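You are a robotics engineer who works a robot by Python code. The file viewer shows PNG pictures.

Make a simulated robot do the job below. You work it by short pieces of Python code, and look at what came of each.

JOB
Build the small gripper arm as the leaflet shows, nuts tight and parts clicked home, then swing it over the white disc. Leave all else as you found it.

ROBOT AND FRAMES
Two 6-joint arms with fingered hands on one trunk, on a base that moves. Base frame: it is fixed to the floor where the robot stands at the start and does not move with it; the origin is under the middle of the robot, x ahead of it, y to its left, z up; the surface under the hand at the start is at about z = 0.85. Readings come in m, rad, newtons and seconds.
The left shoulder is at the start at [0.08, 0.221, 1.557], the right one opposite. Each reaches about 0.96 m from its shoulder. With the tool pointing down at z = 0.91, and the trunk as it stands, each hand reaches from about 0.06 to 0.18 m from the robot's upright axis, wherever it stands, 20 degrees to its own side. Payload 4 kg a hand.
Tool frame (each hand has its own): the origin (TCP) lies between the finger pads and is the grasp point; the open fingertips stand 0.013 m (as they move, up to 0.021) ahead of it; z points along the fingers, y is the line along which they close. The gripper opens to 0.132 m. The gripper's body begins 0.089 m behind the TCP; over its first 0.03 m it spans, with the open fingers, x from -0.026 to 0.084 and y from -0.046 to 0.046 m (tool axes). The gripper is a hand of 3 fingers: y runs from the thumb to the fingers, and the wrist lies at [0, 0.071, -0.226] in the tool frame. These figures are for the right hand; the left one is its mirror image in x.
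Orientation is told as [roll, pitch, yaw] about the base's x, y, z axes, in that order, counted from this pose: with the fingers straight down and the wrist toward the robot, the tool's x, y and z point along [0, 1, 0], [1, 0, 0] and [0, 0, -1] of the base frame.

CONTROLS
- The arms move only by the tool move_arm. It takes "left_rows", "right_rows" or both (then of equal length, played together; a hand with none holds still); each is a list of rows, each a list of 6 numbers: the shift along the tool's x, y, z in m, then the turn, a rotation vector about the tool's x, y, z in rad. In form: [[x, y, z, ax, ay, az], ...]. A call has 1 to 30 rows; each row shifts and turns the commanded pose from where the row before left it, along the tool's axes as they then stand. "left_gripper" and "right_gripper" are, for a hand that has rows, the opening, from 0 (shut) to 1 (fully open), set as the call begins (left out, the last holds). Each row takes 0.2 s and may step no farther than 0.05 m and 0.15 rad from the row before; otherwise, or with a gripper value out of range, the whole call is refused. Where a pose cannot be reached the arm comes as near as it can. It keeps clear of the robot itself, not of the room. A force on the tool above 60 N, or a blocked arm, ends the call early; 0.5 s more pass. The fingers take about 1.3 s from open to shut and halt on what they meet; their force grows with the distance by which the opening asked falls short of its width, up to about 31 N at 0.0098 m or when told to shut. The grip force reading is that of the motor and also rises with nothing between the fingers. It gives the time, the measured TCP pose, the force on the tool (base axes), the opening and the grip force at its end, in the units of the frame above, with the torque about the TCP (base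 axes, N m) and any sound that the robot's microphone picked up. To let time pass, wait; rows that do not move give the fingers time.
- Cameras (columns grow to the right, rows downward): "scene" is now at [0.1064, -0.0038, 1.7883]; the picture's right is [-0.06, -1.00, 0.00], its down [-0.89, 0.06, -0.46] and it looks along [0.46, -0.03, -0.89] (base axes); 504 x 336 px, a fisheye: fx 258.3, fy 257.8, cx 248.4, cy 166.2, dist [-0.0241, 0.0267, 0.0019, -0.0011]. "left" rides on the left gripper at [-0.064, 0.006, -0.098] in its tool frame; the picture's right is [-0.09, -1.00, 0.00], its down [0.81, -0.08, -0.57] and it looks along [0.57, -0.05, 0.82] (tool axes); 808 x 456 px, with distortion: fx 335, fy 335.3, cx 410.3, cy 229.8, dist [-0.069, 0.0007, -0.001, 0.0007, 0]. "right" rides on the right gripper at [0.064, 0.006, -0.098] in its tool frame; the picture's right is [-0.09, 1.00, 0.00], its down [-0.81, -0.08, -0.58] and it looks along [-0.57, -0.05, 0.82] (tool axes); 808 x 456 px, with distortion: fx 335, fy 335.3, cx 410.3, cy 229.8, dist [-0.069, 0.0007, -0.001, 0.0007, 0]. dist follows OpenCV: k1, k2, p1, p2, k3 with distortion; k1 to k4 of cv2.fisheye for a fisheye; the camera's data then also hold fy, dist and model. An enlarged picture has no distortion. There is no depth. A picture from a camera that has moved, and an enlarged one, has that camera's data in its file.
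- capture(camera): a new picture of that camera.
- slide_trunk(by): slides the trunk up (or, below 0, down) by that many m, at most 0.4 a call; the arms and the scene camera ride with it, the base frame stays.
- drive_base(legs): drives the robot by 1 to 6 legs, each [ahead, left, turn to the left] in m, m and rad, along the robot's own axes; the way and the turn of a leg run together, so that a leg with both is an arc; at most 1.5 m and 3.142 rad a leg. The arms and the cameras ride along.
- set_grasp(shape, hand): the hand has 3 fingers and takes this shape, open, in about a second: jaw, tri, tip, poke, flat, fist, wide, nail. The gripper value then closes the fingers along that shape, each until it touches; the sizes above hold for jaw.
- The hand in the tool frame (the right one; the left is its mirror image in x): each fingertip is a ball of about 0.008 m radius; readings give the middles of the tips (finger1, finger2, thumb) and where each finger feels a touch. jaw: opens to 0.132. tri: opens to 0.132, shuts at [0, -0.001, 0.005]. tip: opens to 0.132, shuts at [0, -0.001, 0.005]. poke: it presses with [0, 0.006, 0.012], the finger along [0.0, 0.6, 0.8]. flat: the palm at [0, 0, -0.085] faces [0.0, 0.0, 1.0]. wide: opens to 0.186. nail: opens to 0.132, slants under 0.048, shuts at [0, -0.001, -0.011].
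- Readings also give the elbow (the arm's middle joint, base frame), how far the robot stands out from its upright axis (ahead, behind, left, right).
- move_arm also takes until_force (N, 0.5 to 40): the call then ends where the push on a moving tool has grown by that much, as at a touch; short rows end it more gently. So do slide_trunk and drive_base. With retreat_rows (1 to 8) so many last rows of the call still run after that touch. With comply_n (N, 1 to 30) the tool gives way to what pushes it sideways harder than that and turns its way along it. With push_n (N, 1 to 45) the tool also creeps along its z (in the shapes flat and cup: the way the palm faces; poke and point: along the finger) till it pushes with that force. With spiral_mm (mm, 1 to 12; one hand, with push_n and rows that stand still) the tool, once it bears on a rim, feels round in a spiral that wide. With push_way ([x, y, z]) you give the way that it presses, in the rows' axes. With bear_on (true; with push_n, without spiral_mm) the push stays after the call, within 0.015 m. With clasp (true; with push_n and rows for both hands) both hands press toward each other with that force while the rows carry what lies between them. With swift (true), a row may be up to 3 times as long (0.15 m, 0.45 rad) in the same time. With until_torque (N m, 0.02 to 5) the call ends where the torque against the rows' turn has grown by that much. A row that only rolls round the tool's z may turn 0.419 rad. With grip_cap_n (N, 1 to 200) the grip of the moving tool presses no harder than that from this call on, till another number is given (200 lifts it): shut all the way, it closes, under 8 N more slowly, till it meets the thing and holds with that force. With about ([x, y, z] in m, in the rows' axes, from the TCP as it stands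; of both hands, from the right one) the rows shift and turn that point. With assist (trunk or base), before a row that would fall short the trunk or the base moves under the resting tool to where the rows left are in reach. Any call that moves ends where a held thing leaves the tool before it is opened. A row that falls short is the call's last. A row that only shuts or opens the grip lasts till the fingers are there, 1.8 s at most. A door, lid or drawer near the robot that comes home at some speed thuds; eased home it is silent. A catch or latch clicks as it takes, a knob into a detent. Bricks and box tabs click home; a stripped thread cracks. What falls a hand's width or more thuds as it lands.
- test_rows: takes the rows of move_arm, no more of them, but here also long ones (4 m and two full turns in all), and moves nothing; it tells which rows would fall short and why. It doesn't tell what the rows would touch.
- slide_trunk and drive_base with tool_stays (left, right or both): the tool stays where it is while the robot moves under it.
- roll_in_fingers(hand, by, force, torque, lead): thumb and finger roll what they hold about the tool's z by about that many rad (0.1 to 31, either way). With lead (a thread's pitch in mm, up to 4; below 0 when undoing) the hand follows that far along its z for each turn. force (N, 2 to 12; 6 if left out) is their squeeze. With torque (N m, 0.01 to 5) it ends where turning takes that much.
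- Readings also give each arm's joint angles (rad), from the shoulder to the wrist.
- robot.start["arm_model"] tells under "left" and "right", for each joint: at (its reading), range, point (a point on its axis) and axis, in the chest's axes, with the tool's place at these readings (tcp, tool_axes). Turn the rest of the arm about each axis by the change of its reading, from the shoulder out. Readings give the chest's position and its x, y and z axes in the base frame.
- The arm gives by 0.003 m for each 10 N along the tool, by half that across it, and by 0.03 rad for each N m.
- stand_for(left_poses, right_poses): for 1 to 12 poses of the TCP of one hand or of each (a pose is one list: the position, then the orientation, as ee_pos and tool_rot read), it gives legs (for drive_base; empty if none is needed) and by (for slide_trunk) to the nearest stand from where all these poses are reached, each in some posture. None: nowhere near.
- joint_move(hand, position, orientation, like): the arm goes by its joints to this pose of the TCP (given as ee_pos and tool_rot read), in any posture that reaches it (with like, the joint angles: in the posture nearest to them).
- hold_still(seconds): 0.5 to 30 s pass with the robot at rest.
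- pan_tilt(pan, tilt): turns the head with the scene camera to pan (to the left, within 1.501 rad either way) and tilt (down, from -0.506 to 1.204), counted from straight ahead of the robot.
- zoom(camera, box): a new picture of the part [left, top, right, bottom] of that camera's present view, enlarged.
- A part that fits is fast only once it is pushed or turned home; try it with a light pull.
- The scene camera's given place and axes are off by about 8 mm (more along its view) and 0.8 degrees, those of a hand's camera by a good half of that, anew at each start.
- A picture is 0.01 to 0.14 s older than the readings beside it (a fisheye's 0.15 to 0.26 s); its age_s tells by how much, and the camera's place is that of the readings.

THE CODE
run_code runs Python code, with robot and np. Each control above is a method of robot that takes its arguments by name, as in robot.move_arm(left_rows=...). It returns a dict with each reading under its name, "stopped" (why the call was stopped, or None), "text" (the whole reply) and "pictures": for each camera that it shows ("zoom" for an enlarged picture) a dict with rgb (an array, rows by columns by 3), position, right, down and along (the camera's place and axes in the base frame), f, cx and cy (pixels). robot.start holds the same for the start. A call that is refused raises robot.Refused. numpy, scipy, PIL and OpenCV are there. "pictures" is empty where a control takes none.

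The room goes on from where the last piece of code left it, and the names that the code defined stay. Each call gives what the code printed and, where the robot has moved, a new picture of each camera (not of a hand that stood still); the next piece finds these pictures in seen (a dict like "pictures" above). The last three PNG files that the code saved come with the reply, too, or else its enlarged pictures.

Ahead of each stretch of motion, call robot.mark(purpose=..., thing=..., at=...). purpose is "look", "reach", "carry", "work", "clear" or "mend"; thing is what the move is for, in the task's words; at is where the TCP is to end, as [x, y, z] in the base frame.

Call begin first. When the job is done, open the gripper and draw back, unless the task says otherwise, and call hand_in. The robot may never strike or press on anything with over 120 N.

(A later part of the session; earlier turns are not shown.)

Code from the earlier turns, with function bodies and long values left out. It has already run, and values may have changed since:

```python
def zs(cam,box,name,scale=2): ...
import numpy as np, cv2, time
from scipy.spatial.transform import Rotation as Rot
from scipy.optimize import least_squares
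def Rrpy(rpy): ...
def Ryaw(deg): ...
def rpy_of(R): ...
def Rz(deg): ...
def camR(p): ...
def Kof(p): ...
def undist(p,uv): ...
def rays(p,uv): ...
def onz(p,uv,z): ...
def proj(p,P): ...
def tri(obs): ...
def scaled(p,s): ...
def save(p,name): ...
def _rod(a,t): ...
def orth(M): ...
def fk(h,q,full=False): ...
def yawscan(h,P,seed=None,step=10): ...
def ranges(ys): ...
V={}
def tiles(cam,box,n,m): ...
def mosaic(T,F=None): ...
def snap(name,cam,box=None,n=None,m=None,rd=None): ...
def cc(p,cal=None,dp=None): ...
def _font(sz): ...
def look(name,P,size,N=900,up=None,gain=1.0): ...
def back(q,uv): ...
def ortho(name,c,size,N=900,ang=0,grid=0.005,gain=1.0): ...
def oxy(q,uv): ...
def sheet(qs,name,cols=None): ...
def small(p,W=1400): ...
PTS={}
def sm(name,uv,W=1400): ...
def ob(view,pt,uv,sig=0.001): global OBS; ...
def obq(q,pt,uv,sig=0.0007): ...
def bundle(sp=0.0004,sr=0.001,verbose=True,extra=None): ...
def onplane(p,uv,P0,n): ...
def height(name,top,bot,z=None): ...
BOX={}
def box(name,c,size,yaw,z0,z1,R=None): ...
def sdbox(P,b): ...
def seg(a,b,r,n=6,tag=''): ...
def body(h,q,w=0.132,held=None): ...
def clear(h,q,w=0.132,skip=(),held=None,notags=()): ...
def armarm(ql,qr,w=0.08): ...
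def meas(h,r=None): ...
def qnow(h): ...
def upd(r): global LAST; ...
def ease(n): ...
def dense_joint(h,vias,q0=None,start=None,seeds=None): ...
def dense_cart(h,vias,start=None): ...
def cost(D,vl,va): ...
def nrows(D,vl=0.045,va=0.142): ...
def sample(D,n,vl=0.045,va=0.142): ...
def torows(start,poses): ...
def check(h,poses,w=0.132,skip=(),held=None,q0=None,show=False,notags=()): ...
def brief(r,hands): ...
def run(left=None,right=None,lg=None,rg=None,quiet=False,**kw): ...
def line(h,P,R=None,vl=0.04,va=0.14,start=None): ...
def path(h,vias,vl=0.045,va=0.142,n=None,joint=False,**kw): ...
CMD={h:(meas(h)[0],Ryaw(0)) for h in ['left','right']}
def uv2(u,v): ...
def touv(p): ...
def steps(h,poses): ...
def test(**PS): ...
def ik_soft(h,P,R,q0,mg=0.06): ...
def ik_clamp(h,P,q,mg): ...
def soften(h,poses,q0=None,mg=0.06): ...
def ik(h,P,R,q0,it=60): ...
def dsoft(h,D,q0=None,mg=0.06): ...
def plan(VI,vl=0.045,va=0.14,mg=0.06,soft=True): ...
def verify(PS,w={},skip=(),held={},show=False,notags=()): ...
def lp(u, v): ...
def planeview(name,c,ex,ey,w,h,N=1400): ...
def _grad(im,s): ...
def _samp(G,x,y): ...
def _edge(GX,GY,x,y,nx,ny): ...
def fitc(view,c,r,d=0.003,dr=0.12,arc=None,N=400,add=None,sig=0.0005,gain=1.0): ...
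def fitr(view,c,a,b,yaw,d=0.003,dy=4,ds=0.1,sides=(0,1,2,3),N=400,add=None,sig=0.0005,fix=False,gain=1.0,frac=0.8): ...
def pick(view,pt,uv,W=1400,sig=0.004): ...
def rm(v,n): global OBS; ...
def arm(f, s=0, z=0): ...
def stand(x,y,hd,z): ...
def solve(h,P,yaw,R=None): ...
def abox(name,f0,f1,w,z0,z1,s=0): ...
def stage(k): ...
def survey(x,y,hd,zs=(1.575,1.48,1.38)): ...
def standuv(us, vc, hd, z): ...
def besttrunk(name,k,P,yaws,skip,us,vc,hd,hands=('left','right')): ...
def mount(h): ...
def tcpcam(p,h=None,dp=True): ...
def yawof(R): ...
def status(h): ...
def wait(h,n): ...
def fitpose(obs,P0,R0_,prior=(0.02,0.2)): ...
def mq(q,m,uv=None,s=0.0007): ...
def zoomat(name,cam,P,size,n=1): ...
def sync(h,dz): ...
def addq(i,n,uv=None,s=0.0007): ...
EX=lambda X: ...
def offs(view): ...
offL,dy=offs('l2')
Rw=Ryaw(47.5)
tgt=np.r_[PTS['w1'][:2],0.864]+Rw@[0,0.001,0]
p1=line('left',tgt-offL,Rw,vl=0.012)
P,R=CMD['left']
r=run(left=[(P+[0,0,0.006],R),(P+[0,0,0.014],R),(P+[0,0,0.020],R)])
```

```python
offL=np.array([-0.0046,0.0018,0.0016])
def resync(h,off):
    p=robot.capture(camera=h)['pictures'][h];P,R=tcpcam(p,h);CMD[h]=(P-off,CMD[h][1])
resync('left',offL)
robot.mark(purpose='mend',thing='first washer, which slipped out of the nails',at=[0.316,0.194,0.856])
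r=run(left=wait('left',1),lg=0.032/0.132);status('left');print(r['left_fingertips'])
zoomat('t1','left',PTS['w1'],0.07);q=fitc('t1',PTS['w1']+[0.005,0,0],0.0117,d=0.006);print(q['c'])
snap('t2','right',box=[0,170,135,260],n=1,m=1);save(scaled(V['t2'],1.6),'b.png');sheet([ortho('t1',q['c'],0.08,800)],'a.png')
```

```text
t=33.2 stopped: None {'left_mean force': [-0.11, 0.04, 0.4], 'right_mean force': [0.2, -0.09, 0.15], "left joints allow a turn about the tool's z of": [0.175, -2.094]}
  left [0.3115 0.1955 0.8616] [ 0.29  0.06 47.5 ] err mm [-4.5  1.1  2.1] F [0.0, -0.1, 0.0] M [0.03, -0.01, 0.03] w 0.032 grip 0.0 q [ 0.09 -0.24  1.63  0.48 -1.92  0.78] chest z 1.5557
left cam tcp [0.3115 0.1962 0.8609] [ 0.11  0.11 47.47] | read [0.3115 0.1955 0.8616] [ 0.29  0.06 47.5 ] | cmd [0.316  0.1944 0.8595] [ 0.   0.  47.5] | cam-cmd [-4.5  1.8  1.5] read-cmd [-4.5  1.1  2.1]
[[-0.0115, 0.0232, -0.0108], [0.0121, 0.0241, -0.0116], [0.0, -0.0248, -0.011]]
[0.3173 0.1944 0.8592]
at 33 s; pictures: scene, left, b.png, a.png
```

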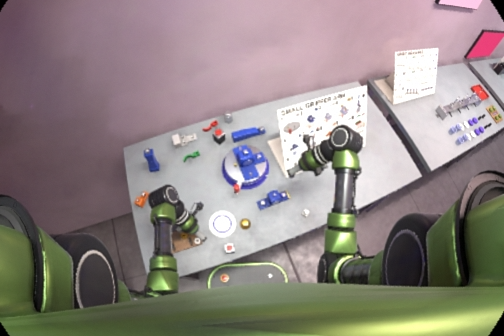

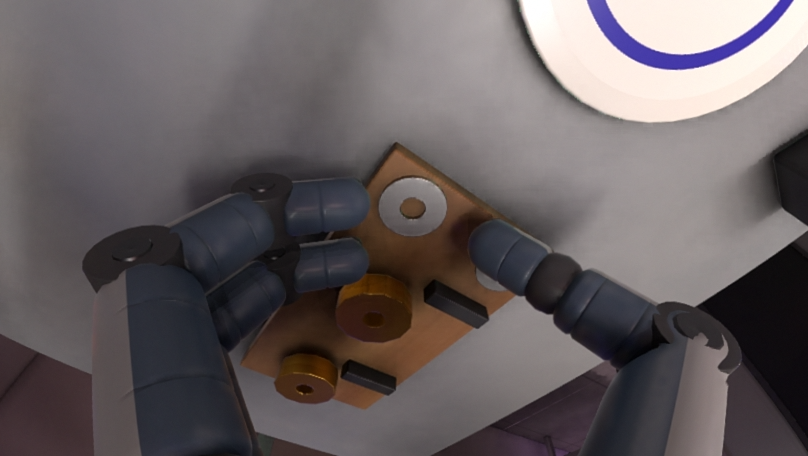

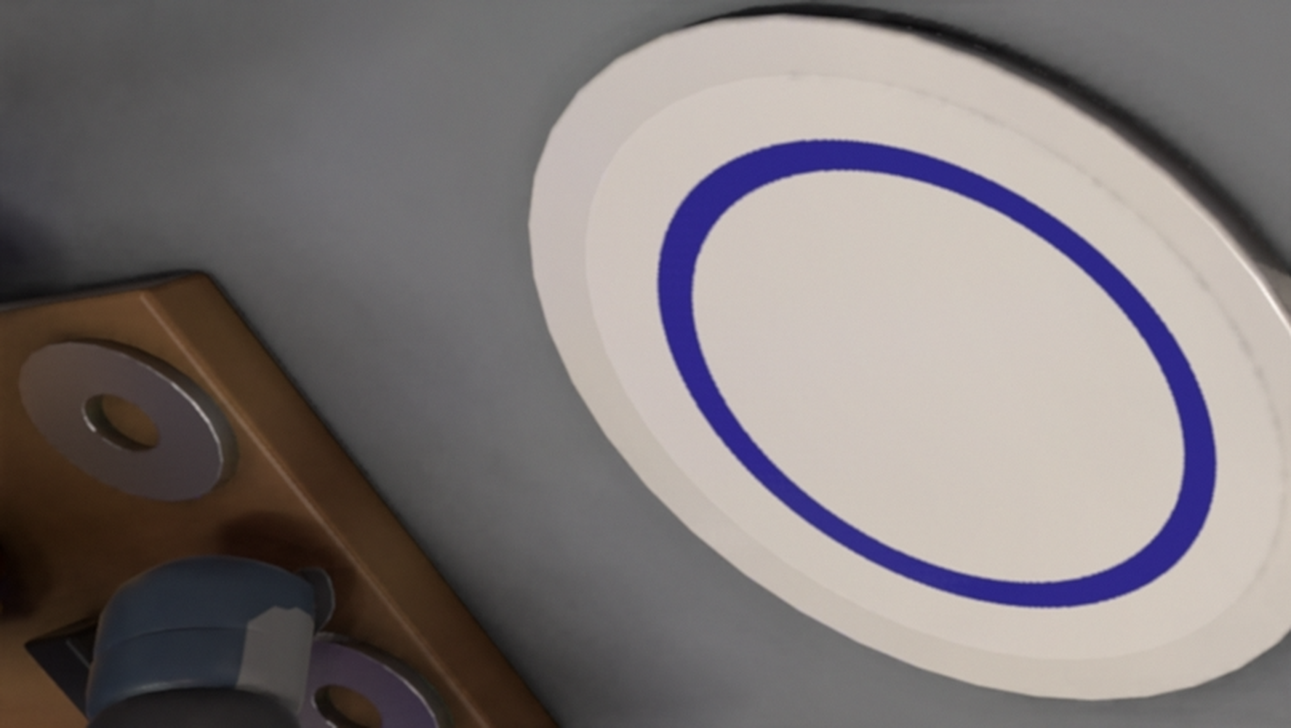

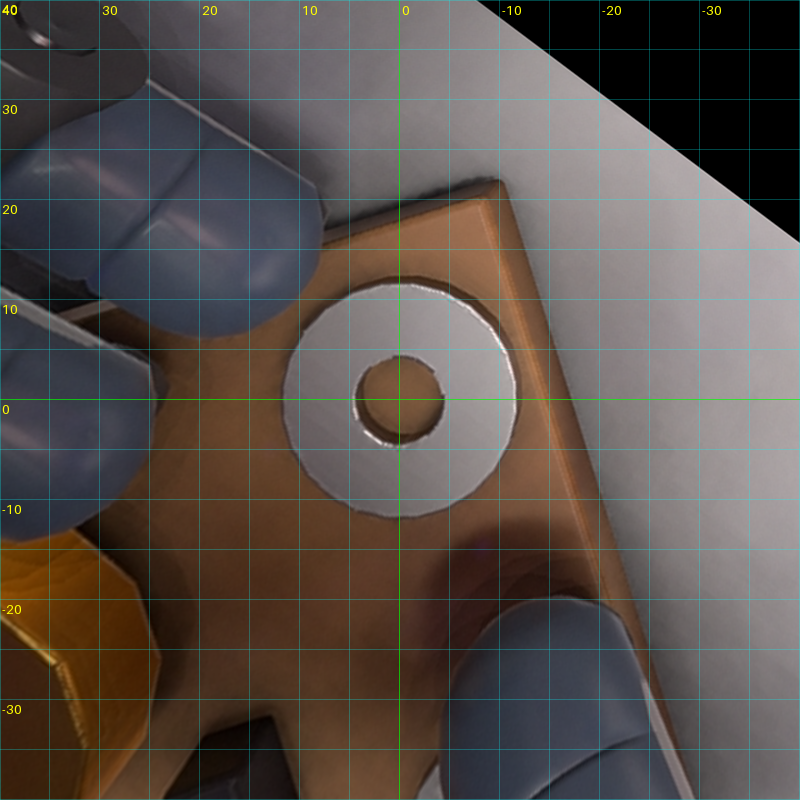

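```python
def tilt(R,ax,ay=0): return R@Rot.from_rotvec(np.radians([ax,ay,0])).as_matrix()
W1=q['c'].copy();Pt,_=tcpcam('t1');off=Pt-CMD['left'][0];print(off)
Rw=tilt(Ryaw(55),3.0);tgt=np.r_[W1[:2],0.8605]-Ryaw(55)@[0,0.002,0]
r=run(left=line('left',tgt-off,Rw,va=0.05)+[(tgt-off,Rw)]*2,lg=0.024/0.132);print(r['left_fingertips'])
zoomat('t1','left',W1,0.07);q=fitc('t1',W1,0.0117,d=0.003);Pt,Rt=tcpcam('t1');print(q['c'],'washer in tool',Rt.T@(q['c']-Pt),Pt)
save(small(V['t1'],1200),'a.png')
```

```text
[-0.0045  0.0018  0.0015]
t=34.6 stopped: None {'left_mean force': [-0.23, 0.14, -0.4], 'right_mean force': [0.03, 0.38, -0.03], "left joints allow a turn about the tool's z of": [0.175, -1.92]}
  left [0.3168 0.1909 0.8606] [ 0.17  3.32 54.77] err mm [-3.8 -0.1  1.6] F [0.5, 0.5, 0.1] M [0.01, 0.0, 0.0] w 0.0238 grip 0.0 q [ 0.13 -0.21  1.6   0.56 -1.9   0.87] chest z 1.5557
[[-0.0111, 0.0199, -0.0106], [0.0121, 0.0205, -0.0107], [0.0002, -0.021, -0.012]]
[0.3164 0.1932 0.8592] washer in tool [0.0004 0.0017 0.0005] [0.3158 0.1916 0.8597]
at 35 s; pictures: scene, left, a.png
```

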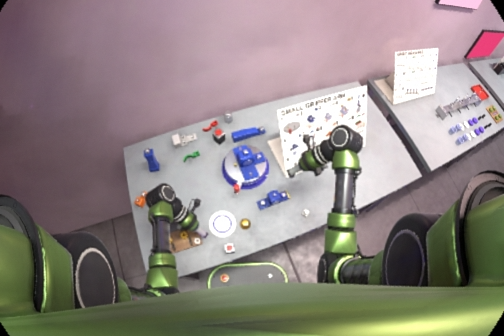

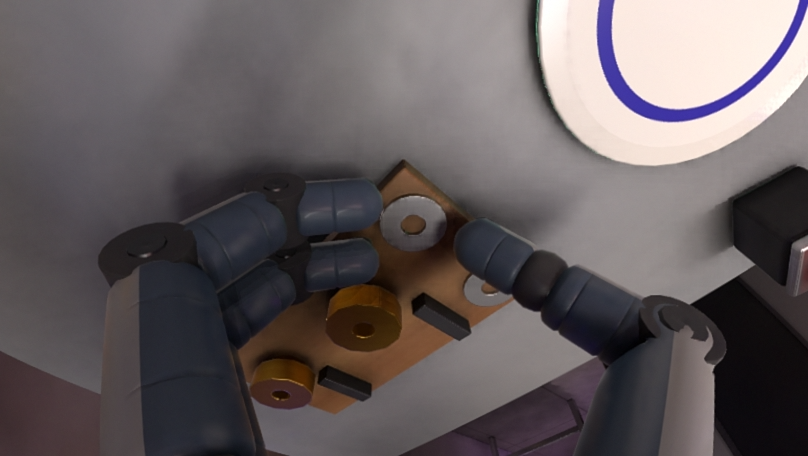

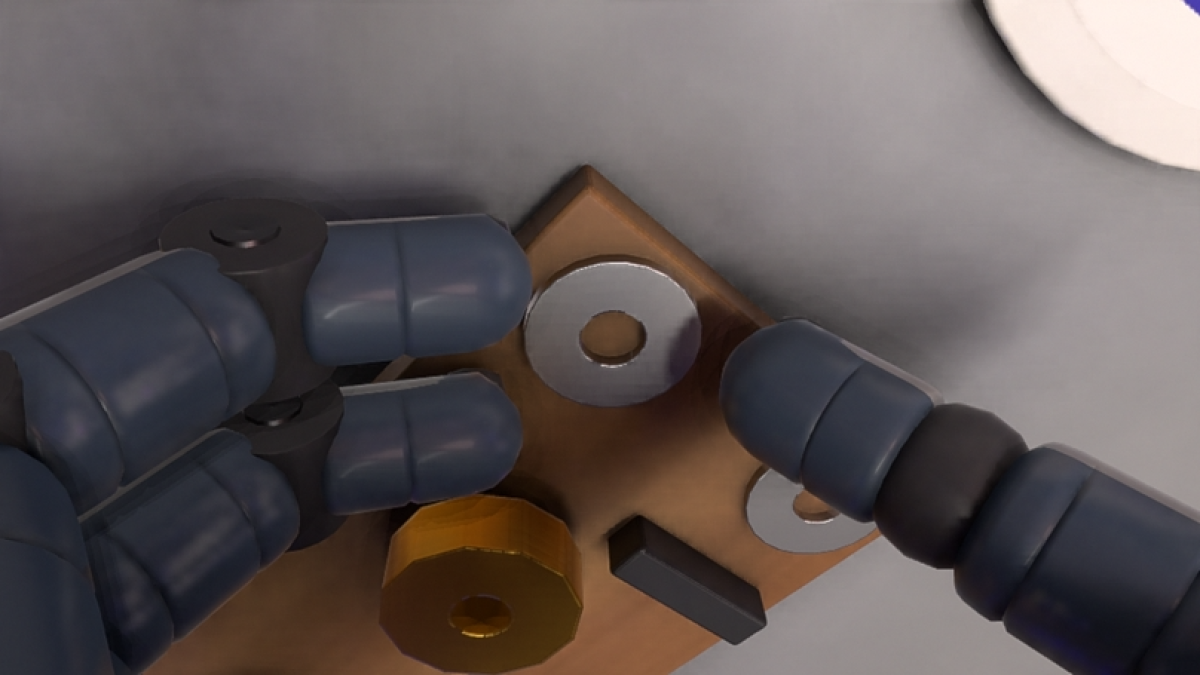

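```python
r=run(left=wait('left',6),push_n=4);status('left');print(r['left_fingertips'])
zoomat('t1','left',W1,0.07);q=fitc('t1',W1,0.0117,d=0.003);Pt,Rt=tcpcam('t1');print(q['c'],'washer in tool',Rt.T@(q['c']-Pt),Pt)
save(small(V['t1'],1200),'a.png')
```

```text
t=36.0 stopped: None {'left_mean force': [0.06, 0.12, 0.95], 'left_touch': [[-0.0078, 0.015, -0.0027], [0.0114, 0.0207, -0.0039], [0.0033, -0.0197, -0.0009]], 'right_mean force': [-0.07, 0.13, -0.31], "left joints allow a turn about the tool's z of": [0.349, -1.92]}
  left [0.3164 0.1919 0.8543] [ 0.17  3.21 54.77] err mm [-4.2  0.9 -4.7] F [0.1, 1.1, 3.8] M [0.05, -0.01, -0.05] w 0.0241 grip 0.1 q [ 0.13 -0.21  1.58  0.56 -1.89  0.86] chest z 1.5558
left cam tcp [0.3155 0.1921 0.8546] [ 0.31  3.16 54.76] | read [0.3164 0.1919 0.8543] [ 0.17  3.21 54.77] | cmd [0.3206 0.191  0.859 ] [ 0.  3. 55.] | cam-cmd [-5.1  1.1 -4.4] read-cmd [-4.2  0.9 -4.7]
[[-0.0111, 0.0199, -0.0106], [0.0121, 0.0205, -0.0107], [0.0002, -0.021, -0.012]]
[0.3169 0.1932 0.8592] washer in tool [-0.0004  0.0015 -0.0047] [0.3155 0.1921 0.8546]
at 36 s; pictures: scene, left, a.png
```

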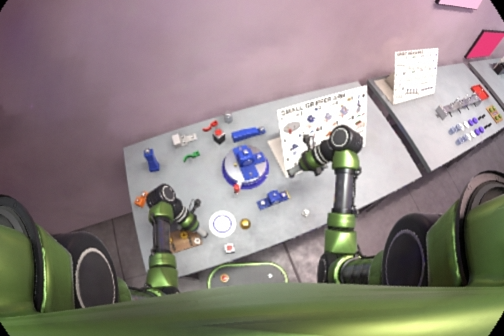

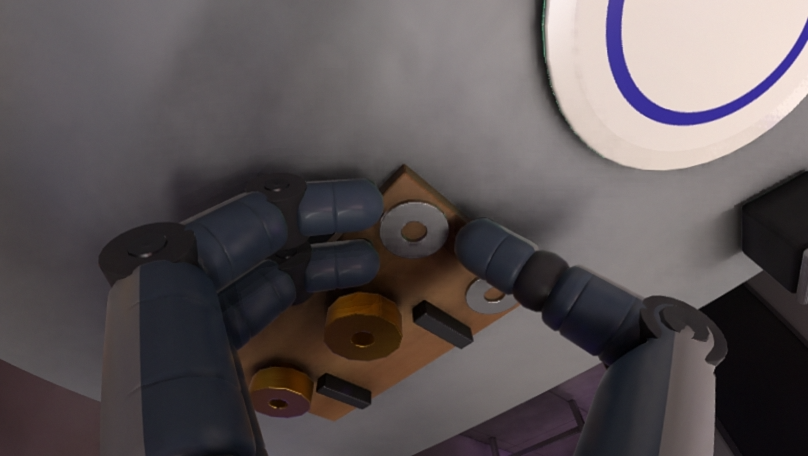

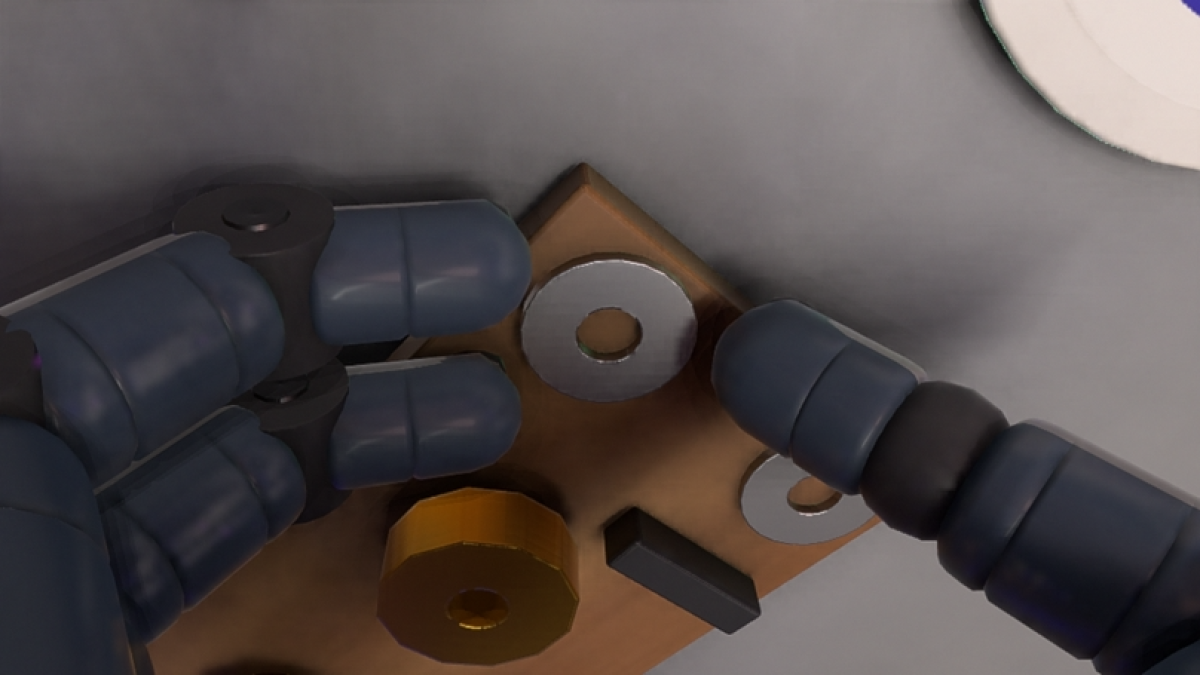

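```python
r=run(left=wait('left',5),lg=0.0,grip_cap_n=5,push_n=4)
status('left');print(r['left_fingertips'])
zoomat('t1','left',W1,0.07);save(small(V['t1'],1200),'a.png')
```

```text
t=37.3 stopped: None {'left_mean force': [-0.3, -0.31, 4.02], 'left_touch': [[-0.0071, 0.0093, -0.0038], [0.0078, 0.0099, -0.0037], [-0.0028, -0.0121, -0.0026]], 'right_mean force': [0.09, 0.07, 0.01], "left joints allow a turn about the tool's z of": [0.349, -1.92]}
  left [0.3162 0.1916 0.8541] [ 0.17  3.32 54.77] err mm [-4.4  0.6 -4.9] F [-0.1, -0.3, 2.6] M [0.01, -0.01, 0.0] w 0.0121 grip 4.9 q [ 0.13 -0.21  1.58  0.56 -1.89  0.86] chest z 1.5557
left cam tcp [0.3154 0.1917 0.8544] [ 0.3   3.25 54.76] | read [0.3162 0.1916 0.8541] [ 0.17  3.32 54.77] | cmd [0.3206 0.191  0.859 ] [ 0.  3. 55.] | cam-cmd [-5.3  0.7 -4.6] read-cmd [-4.4  0.6 -4.9]
[[-0.012, 0.0129, -0.0108], [0.0119, 0.014, -0.0109], [-0.0009, -0.0143, -0.0115]]
at 37 s; pictures: scene, left, a.png
```

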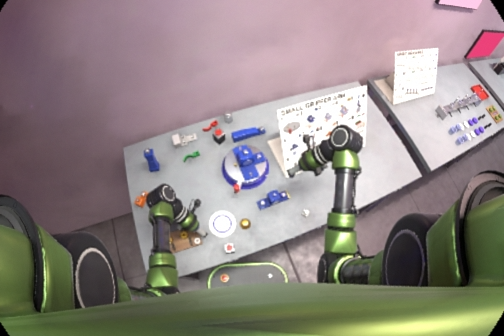

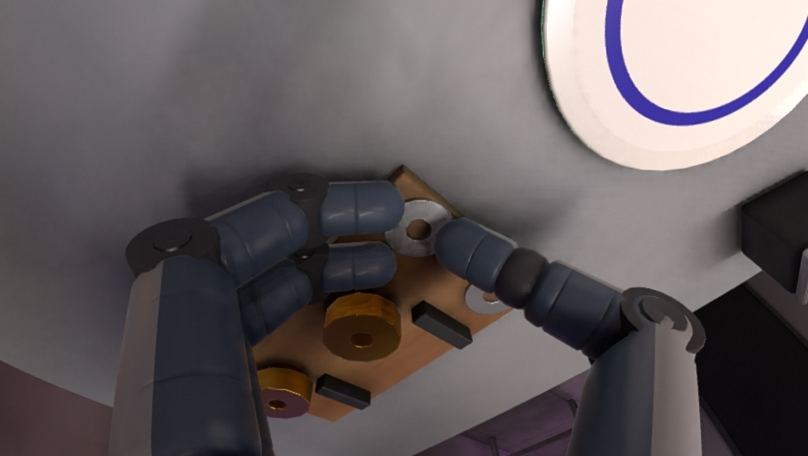

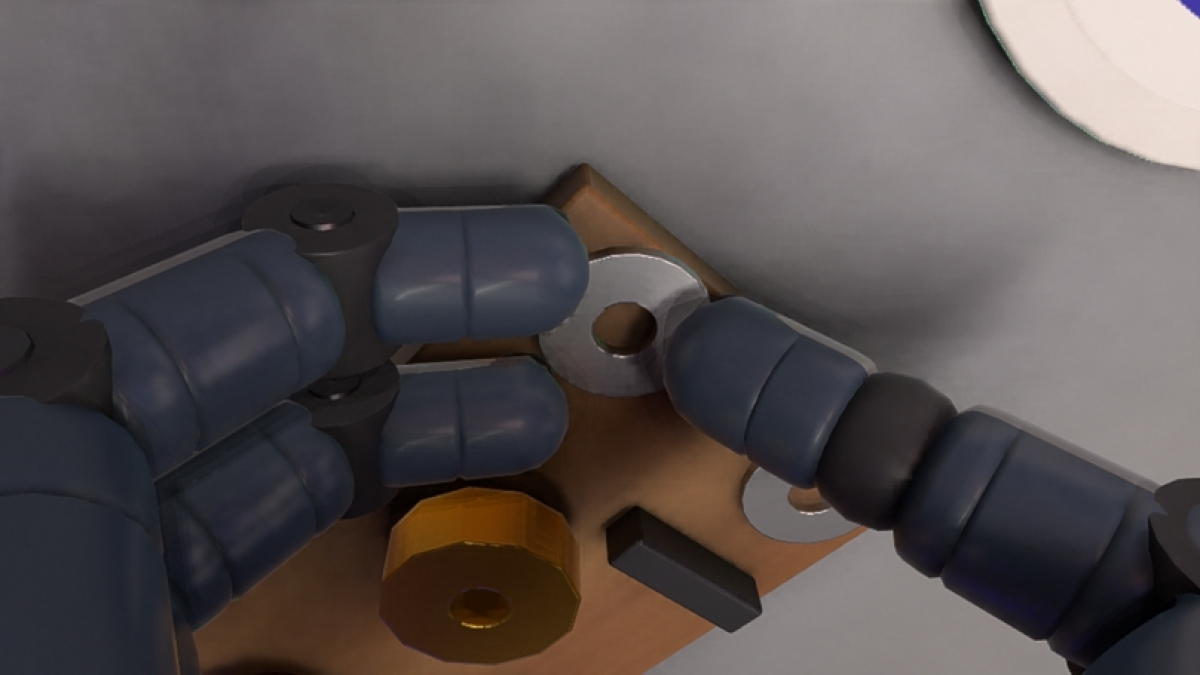

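```python
sync('left',0.0024)
robot.mark(purpose='carry',thing='first washer onto the far stud (step 3)',at=arm(0,-0.06,0.905).tolist())
P,R=CMD['left']
r=run(left=[(P+[0,0,0.006],R),(P+[0,0,0.014],R),(P+[0,0,0.022],R)])
status('left');print(r['left_fingertips'])
zoomat('t1','left',W1+[0,0,0.02],0.07);save(small(V['t1'],1200),'a.png')
```

```text
t=38.5 stopped: None {'left_touch': [[-0.0066, 0.0078, -0.002], [0.0077, 0.0091, -0.0029], [-0.0023, -0.0121, -0.0026]], "left joints allow a turn about the tool's z of": [0.175, -1.92]}
  left [0.3155 0.1919 0.8786] [ 0.17  3.32 54.77] err mm [-5.1  0.9  4.6] F [0.1, 0.5, 0.1] M [-0.05, -0.01, 0.02] w 0.0107 grip 4.8 q [ 0.13 -0.23  1.66  0.57 -1.95  0.9 ] chest z 1.5557
left cam tcp [0.3155 0.1922 0.8784] [ 0.26  3.24 54.8 ] | read [0.3155 0.1919 0.8786] [ 0.17  3.32 54.77] | cmd [0.3206 0.191  0.874 ] [ 0.  3. 55.] | cam-cmd [-5.1  1.3  4.4] read-cmd [-5.1  0.9  4.6]
[[-0.012, 0.0129, -0.0108], [0.0119, 0.014, -0.0109], [-0.0009, -0.0143, -0.0115]]
at 39 s; pictures: scene, left, a.png
```

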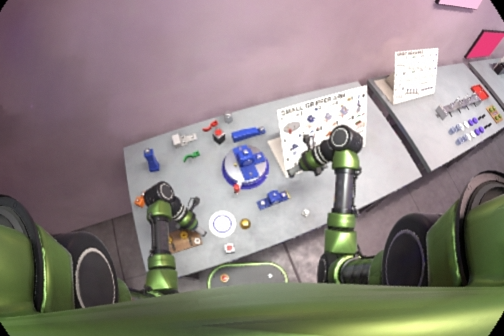

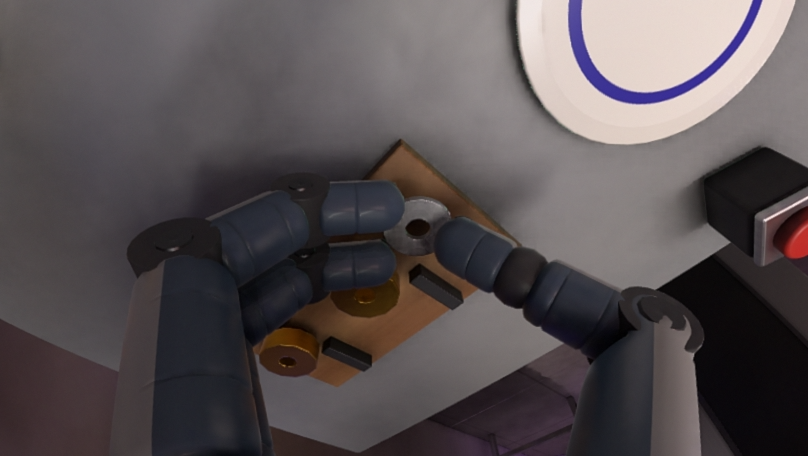

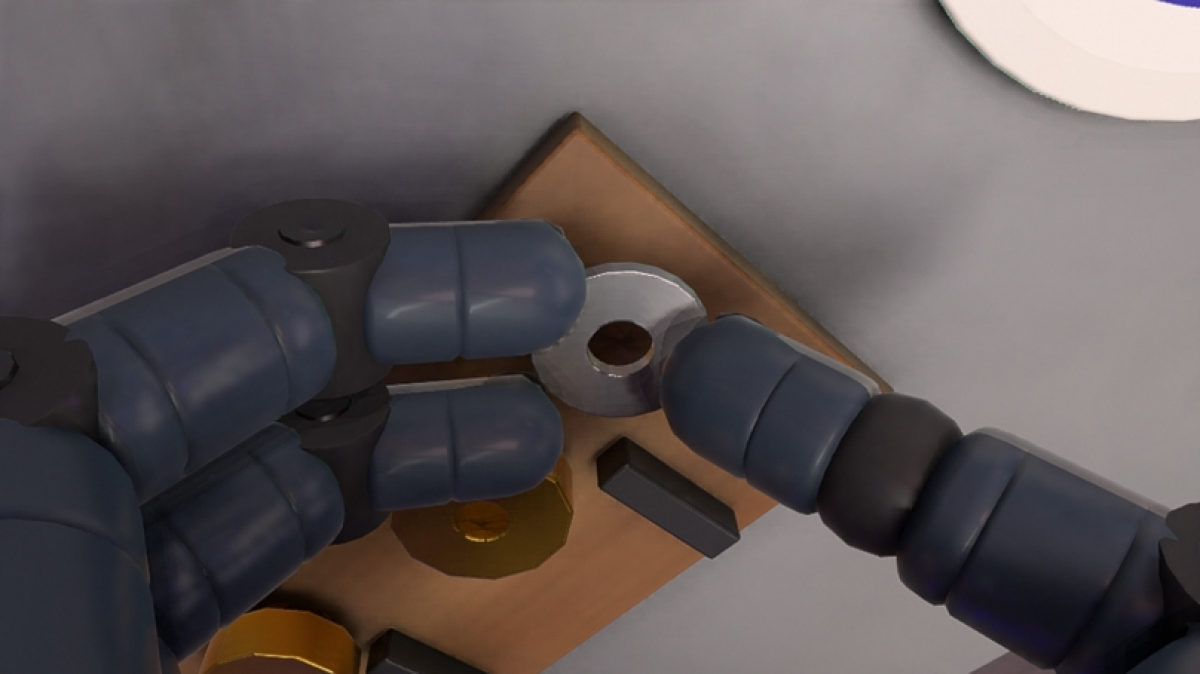

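```python
resync('left',offL)
zt=0.852
ST1,ST2=PTS['stud1'].copy(),PTS['stud2'].copy();AX=(ST1+ST2)[:2]/2
box('turntable',AX,(0.165,0.165),17,zt,0.893);box('studs',AX,(0.125,0.01),17,zt,0.918)
def stage(k):
    for n in [n for n in BOX if n.startswith('m_')]: del BOX[n]
    if k>=1: abox('m_sh',-0.031,0.031,0.048,0.89,0.966);abox('m_shp',-0.008,0.008,0.016,0.89,0.984)
    if k>=2: abox('m_motA',-0.076,-0.036,0.04,0.89,0.957)
    if k>=3: abox('m_col',-0.035,0.021,0.033,0.966,1.115)
    if k>=4: abox('m_elp',-0.08,0.05,0.036,1.096,1.124);abox('m_el',-0.037,0.005,0.046,1.096,1.168)
    if k>=5: abox('m_fore',0.005,0.165,0.033,1.106,1.142);abox('m_motB',-0.077,-0.043,0.034,1.106,1.147)
    if k>=6: abox('m_wr',0.133,0.2,0.033,1.115,1.165)
    if k>=7: abox('m_body',0.168,0.285,0.05,1.123,1.157)
    if k>=8: abox('m_can',0.238,0.282,0.044,1.123,1.21)
stage(1)
Rp=tilt(Ryaw(107),2.0);offF=np.array([-0.002,0.002,0.0005])
P,R=CMD['left']
PS=plan({'left':[([0.345,0.19,0.915],tilt(Ryaw(68),3)),([0.48,0.145,0.975],tilt(Ryaw(95),2)),([0.605,0.045,0.975],Rp),(np.r_[ST1[:2],0.928]-offF,Rp)]},vl=0.035,va=0.1,mg=0.03)
verify(PS,w={'left':0.03})
```

```text
left 17 rows; joint margin 0.07, largest joint step 0.17 bad [] clearance (0.0074, 'nut2', 'tip', 0) end q [-0.26  0.53  0.85  0.71 -1.06  1.87]
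arm to arm 0.1967 [(np.float64(0.0335), np.float64(0.0958))]
every row is in reach
at 39 s; pictures: scene
```

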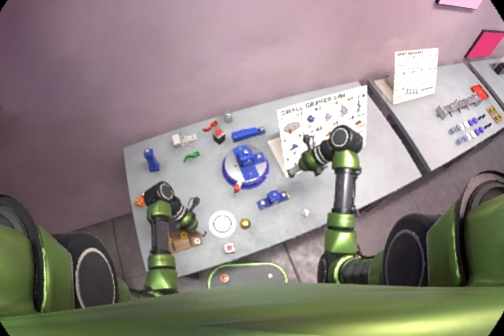

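```python
r=run(left=PS['left']+[PS['left'][-1]]*2);Pt,Rt=status('left')
snap('l3','left',box=[200,40,620,340],n=2,m=3);save(small(V['l3'],1200),'a.png')
```

```text
t=43.2 stopped: None {'left_mean force': [-0.02, -0.26, -0.05], 'left_touch': [[-0.0069, 0.0087, -0.0028], [0.0074, 0.0075, -0.0039], [-0.0044, -0.0123, -0.0018]], 'right_mean force': [-0.13, -0.03, 0.15], "left joints allow a turn about the tool's z of": [0.698, -0.698]}
  left [0.6268 0.0021 0.9285] [  0.17   2.18 106.97] err mm [-4.3 -0.2  1. ] F [-0.2, -0.3, 0.0] M [0.0, 0.03, 0.03] w 0.0103 grip 5.2 q [-0.26  0.49  0.92  0.7  -1.08  1.9 ] chest z 1.5582
left cam tcp [0.6265 0.0023 0.9281] [  0.17   2.08 106.93] | read [0.6268 0.0021 0.9285] [  0.17   2.18 106.97] | cmd [0.6311 0.0023 0.9275] [  0.   2. 107.] | cam-cmd [-4.6  0.   0.6] read-cmd [-4.3 -0.2  1. ]
at 43 s; pictures: scene, left, a.png
```

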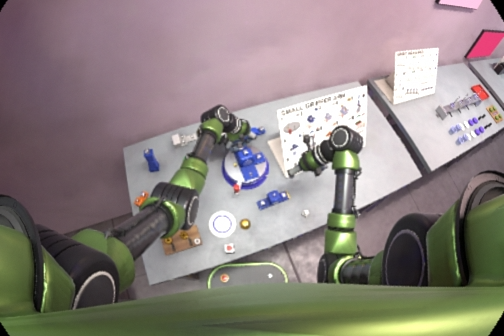

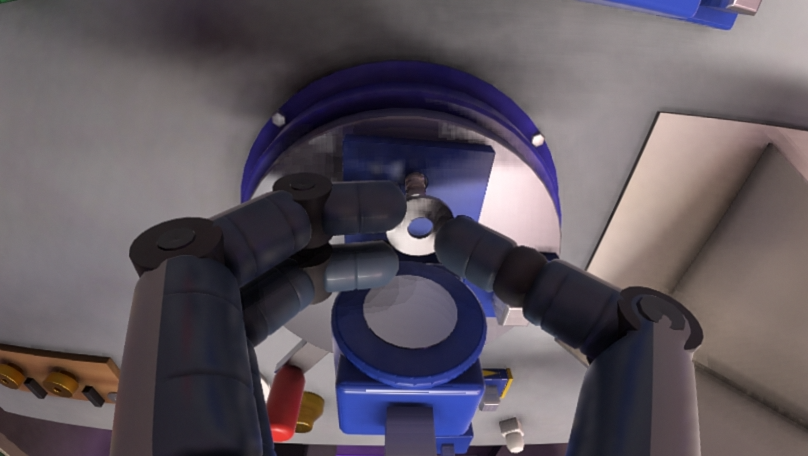

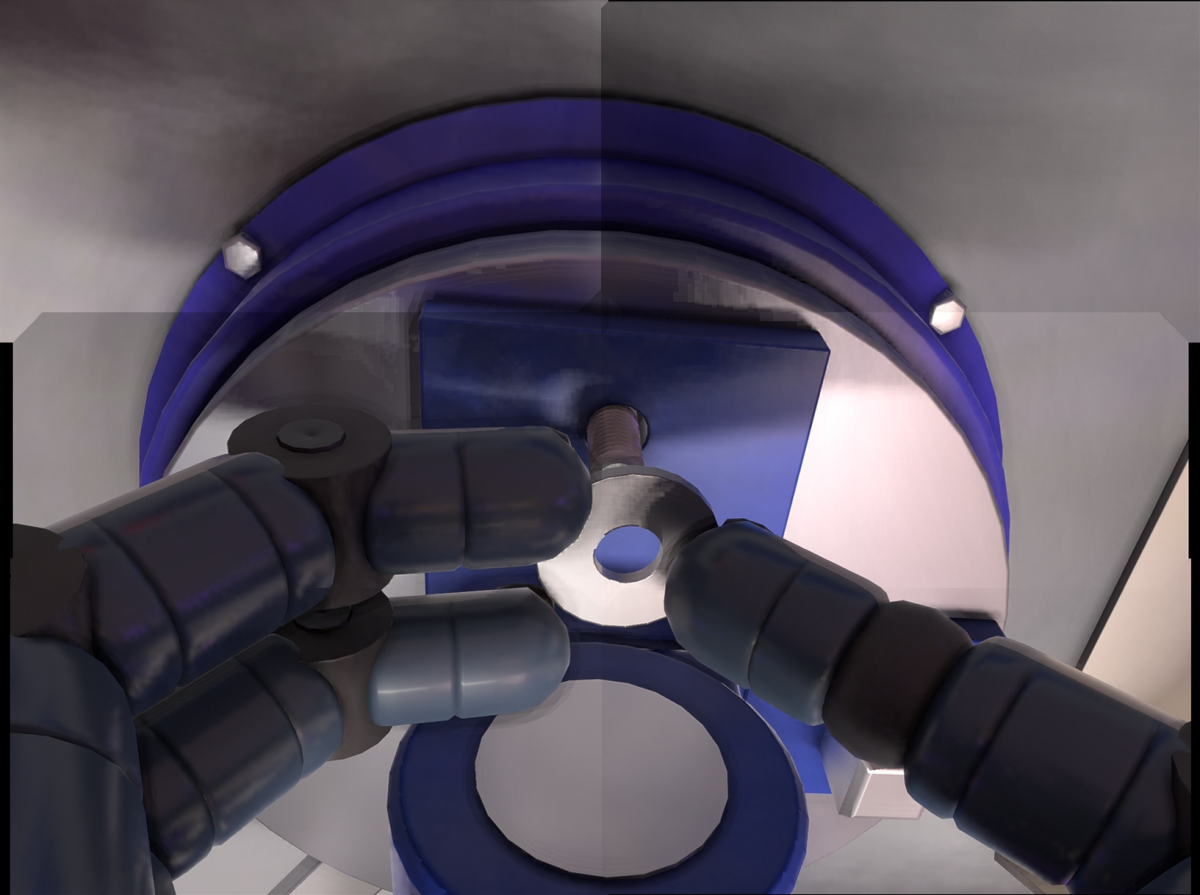

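```python
lib12=r'''
def fit3c(q,c0,n0,rings,iters=(14,8,5,3),prior=None):
    """rings: (radius, height along the normal, list of arcs in degrees); q: a look() view"""
    GX,GY=_grad(q['rgb'],1.5);n0=np.asarray(n0,float)/np.linalg.norm(n0);a=np.cross([0,1,0],n0);a/=np.linalg.norm(a);B=np.c_[a,np.cross(n0,a),n0]
    M=np.vstack([np.c_[r*np.cos(t),r*np.sin(t),h+0*t] for r,h,arcs in rings for t in[np.radians(np.concatenate([np.linspace(u,v,max(4,int((v-u)/4))) for u,v in arcs]))]])
    T=np.c_[-M[:,1],M[:,0],0*M[:,0]]*0.01
    def geo(x):
        R=Rot.from_rotvec(B@[x[3],x[4],0]).as_matrix()@B;P=c0+x[:3]+M@R.T;u=proj(q,P);t=proj(q,P+T@R.T)-u;t/=np.linalg.norm(t,axis=1)[:,None];return u,np.c_[t[:,1],-t[:,0]],R
    x=np.zeros(5)
    for wd in iters:
        u,n,_=geo(x);t=np.linspace(-wd,wd,41);X=u[:,:1]+t*n[:,:1];Y=u[:,1:]+t*n[:,1:]
        E=_edge(GX,GY,X,Y,np.broadcast_to(n[:,:1],X.shape),np.broadcast_to(n[:,1:],X.shape));k=E.argmax(1);I=np.arange(len(k));e=np.c_[X[I,k],Y[I,k]]
        def f(x):
            u,n,_=geo(x);return np.r_[((e-u)*n).sum(1),x[:3]/0.01,x[3:]/0.3,prior(c0+x[:3]) if prior else []]
        x=least_squares(f,x,x_scale=[.001]*3+[.05]*2,loss='cauchy',f_scale=1.5).x
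    u,n,R=geo(x);im=q['rgb'].copy()
    for p in u:cv2.circle(im,(int(round(p[0])),int(round(p[1]))),1,(0,255,0),-1)
    return c0+x[:3],R[:,2],im
def draw(q,P,col=(255,0,255),im=None,r=1):
    im=(q['rgb'] if im is None else im).copy()
    for p in proj(q,np.reshape(P,(-1,3))):cv2.circle(im,(int(round(p[0])),int(round(p[1]))),r,col,-1)
    return im
def ring(c,r,n=60): t=np.linspace(0,2*np.pi,n,endpoint=False);return np.asarray(c)+r*np.c_[np.cos(t),np.sin(t),0*t]
'''
open('lib12.py','w').write(lib12); exec(lib12)
Pt,Rt=tcpcam('l3');c0=Pt+Rt@[0,-0.0015,-0.004]
q=look('l3',c0+[0,0,-0.008],0.045,900,gain=1.4)
im=draw(q,np.vstack([ring(c0,0.0117),ring(c0,0.0044)]));im=draw(q,np.vstack([ring(ST1,0.003),ring(ST1-[0,0,0.001],0.004),ring(ST1-[0,0,0.018],0.004)]),(0,255,255),im)
save(im,'a.png');print(c0)
```

```text
[0.6269 0.0011 0.9321]
at 43 s; pictures: a.png
```

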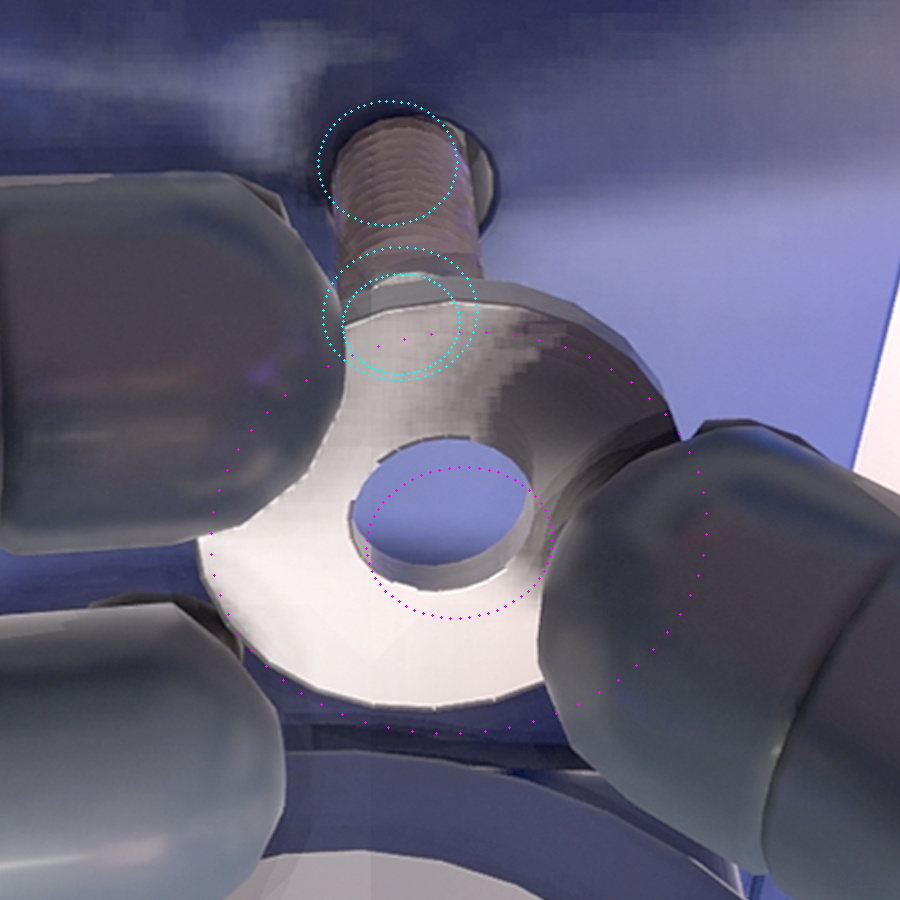

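```python
c1=onz(q,[441,513],c0[2])
cw,nw,im=fit3c(q,c1,[0,0,1],[(0.0117,0,[(-70,10),(150,230)]),(0.0043,0,[(0,356)])],iters=(8,5,3),prior=lambda c:[(c[2]-c0[2])/0.0005]);print(cw,nw)
top=onz(q,[409,325],ST1[2]);base=onz(q,[402,178],ST1[2]-0.018);print(top,base)
im=draw(q,np.vstack([ring(top,0.003),ring(top-[0,0,0.001],0.004),ring(top-[0,0,0.018],0.004)]),(0,255,255),im);save(im,'a.png')
```

```text
[0.6286 0.0027 0.9328] [ 0.0019 -0.0521  0.9986]
[0.6292 0.0039 0.9174] [0.6286 0.0032 0.8994]
at 43 s; pictures: a.png
```

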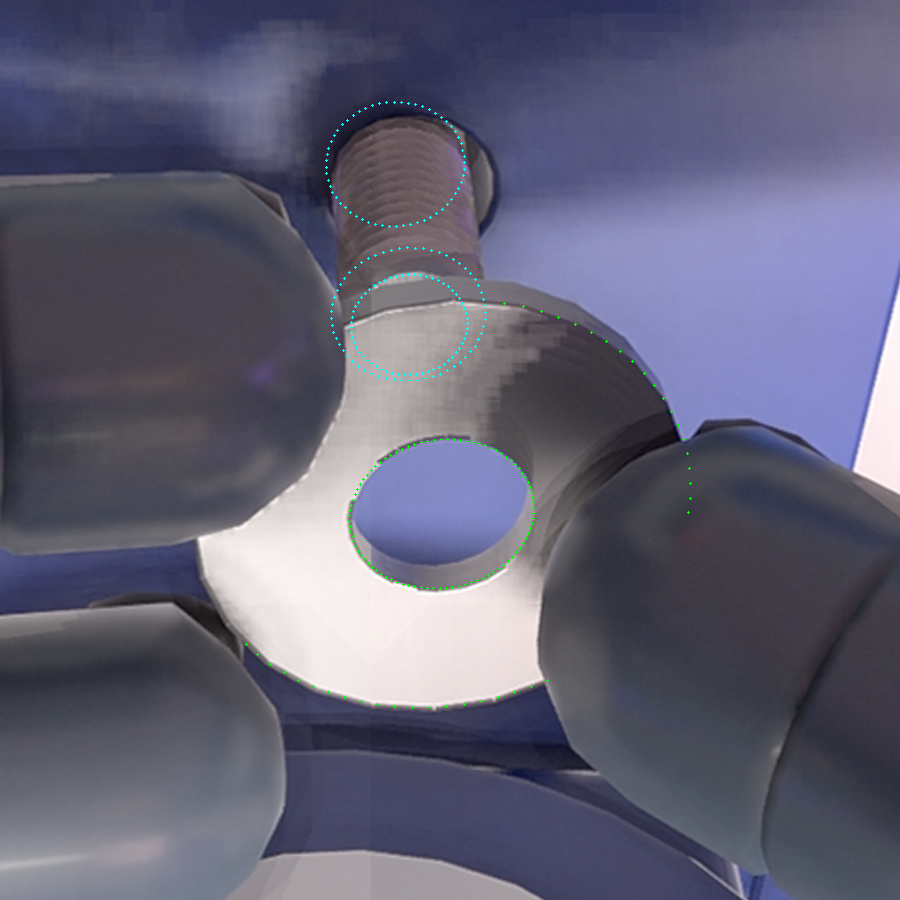

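```python
wt=Rt.T@(cw-Pt);print('washer top in tool',wt)
P,R=CMD['left'];P1=P+[0.0006,0.0010,-0.0115]
r=run(left=line('left',P1,vl=0.006)+[(P1,R)]*2)
zoomat('t1','left',ST1,0.03);Pt,Rt=tcpcam('t1');cw=Pt+Rt@wt;print(Pt,cw)
q=look('t1',cw+[0,0,-0.004],0.03,900,gain=1.3);save(draw(q,np.vstack([ring(cw,0.0043),ring(np.r_[cw[:2],ST1[2]],0.003)])),'a.png')
```

```text
washer top in tool [-0.0021 -0.0004 -0.0048]
t=44.0 stopped: None {'left_mean force': [0.02, 0.1, -0.16], 'left_touch': [[-0.0078, 0.0079, -0.0026], [0.0069, 0.008, -0.0044], [-0.0047, -0.012, -0.0022]], 'right_mean force': [0.07, -0.26, 0.16], "left joints allow a turn about the tool's z of": [0.698, -0.698]}
  left [0.6288 0.0038 0.9168] [  0.17   2.18 107.03] err mm [-2.9  0.5  0.8] F [0.4, 0.4, -0.8] M [-0.03, 0.02, -0.01] w 0.0103 grip 4.5 q [-0.26  0.5   0.87  0.72 -1.05  1.86] chest z 1.5582
[0.627  0.0043 0.9166] [0.6291 0.0047 0.9214]
at 44 s; pictures: scene, left, a.png
```

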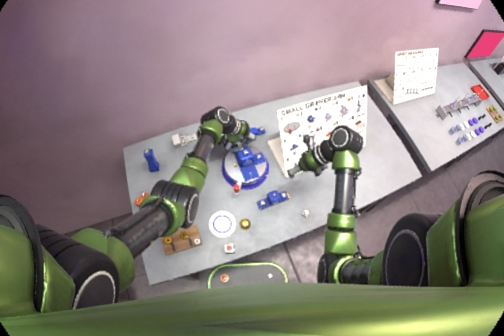

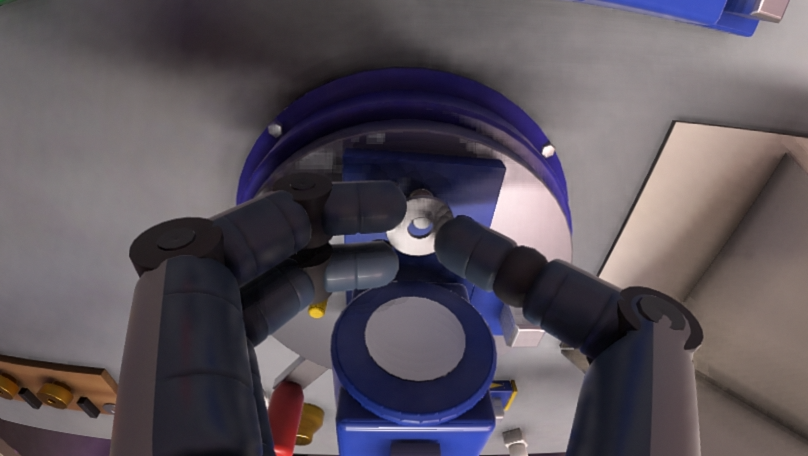

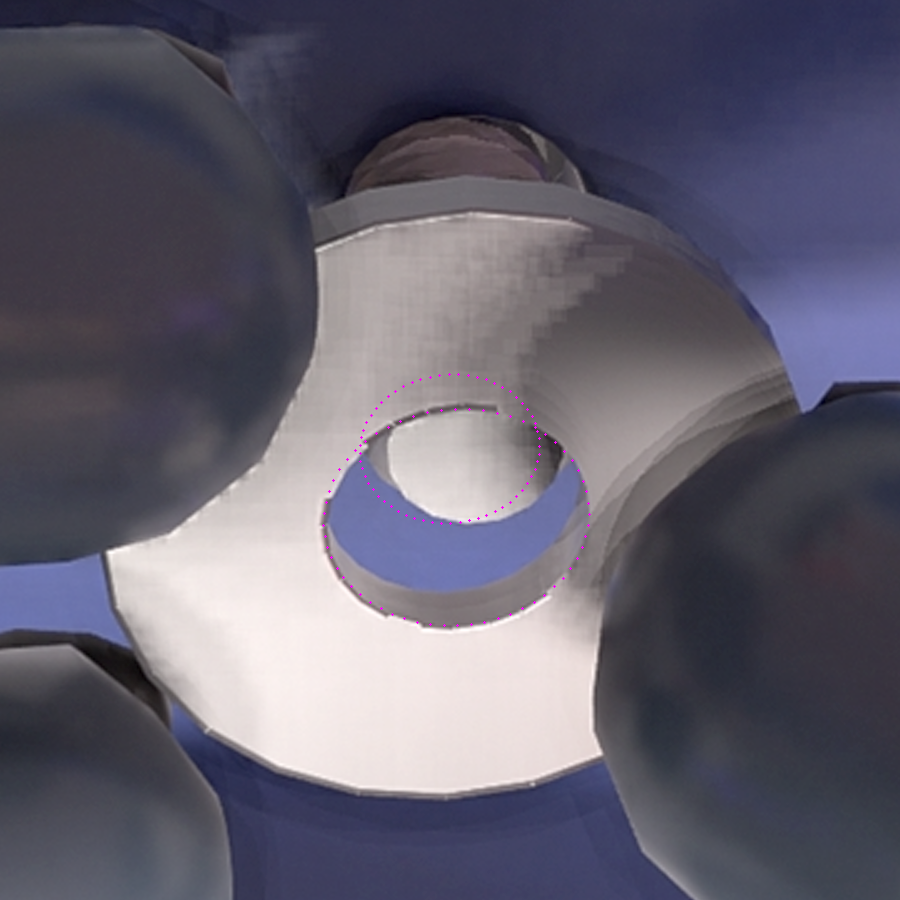

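```python
P,R=CMD['left'];P1=P+Ryaw(107)@[0,-0.0008,0]
r=run(left=[(P1,R)]+[(P1+[0,0,-z/1000],R) for z in(1.5,3,4.5,6,9,12,15,18)],until_force=2)
if r['stopped']: sync('left',0.0006)
status('left')
zoomat('t1','left',ST1,0.06);save(small(V['t1'],1000),'a.png')
```

```text
t=45.3 stopped: stopped in row 4 (left hand): the force on the tool changed by as much as was asked; the commanded pose now lies on the row's line, as far along as the tool got {'left_touch': [[-0.0072, 0.0081, -0.0036], [0.0073, 0.0082, -0.0044], [-0.0005, -0.012, -0.0015]], "left joints allow a turn about the tool's z of": [0.524, -0.698], 'stopped in row 4 (left hand)': "the force on the tool changed by as much as was asked; the commanded pose now lies on the row's line, as far along as the tool got"}
  left [0.6288 0.0035 0.9151] [  0.17   2.18 107.03] err mm [-3.1  0.9 17.1] F [0.2, -1.1, 0.2] M [0.0, 0.02, 0.03] w 0.0108 grip 5.1 q [-0.26  0.51  0.85  0.72 -1.04  1.86] chest z 1.5582
left cam tcp [0.6268 0.0033 0.9152] [  0.25   2.09 107.  ] | read [0.6288 0.0035 0.9151] [  0.17   2.18 107.03] | cmd [0.6319 0.0026 0.9146] [  0.   2. 107.] | cam-cmd [-5.2  0.8  0.6] read-cmd [-3.1  0.9  0.5]
at 45 s; pictures: scene, a.png
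```

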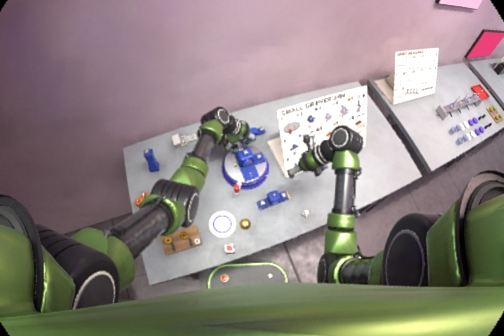

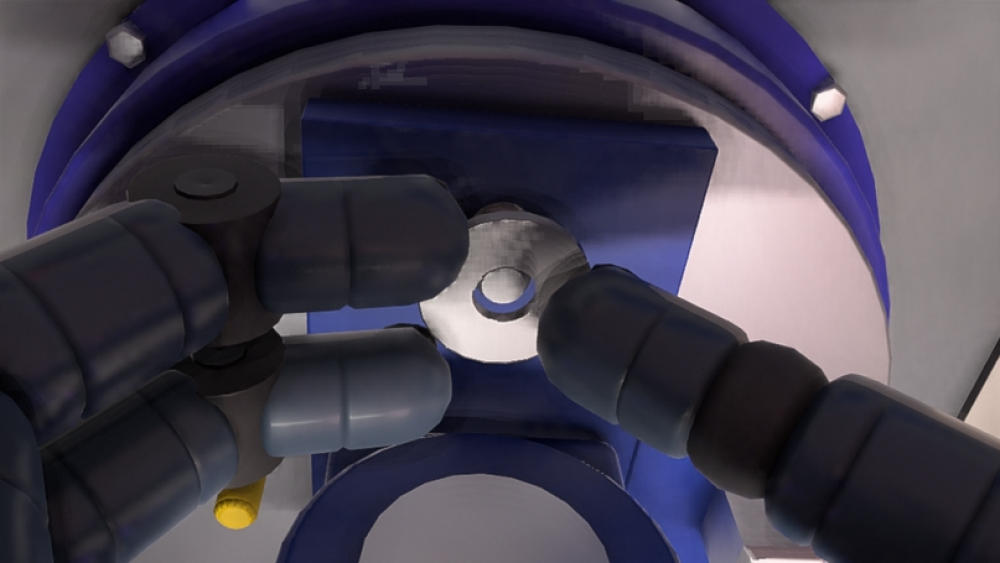

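```python
zoomat('t1','left',ST1,0.03);Pt,Rt=tcpcam('t1');cw=Pt+Rt@wt;print(Pt,cw)
q=look('t1',cw+[0,0,-0.002],0.03,900,gain=1.3);save(draw(q,np.vstack([ring(cw,0.0043),ring(np.r_[cw[:2],ST1[2]],0.003)])),'a.png')
```

```text
[0.6268 0.0033 0.9152] [0.6289 0.0037 0.9199]
at 45 s; pictures: a.png
```

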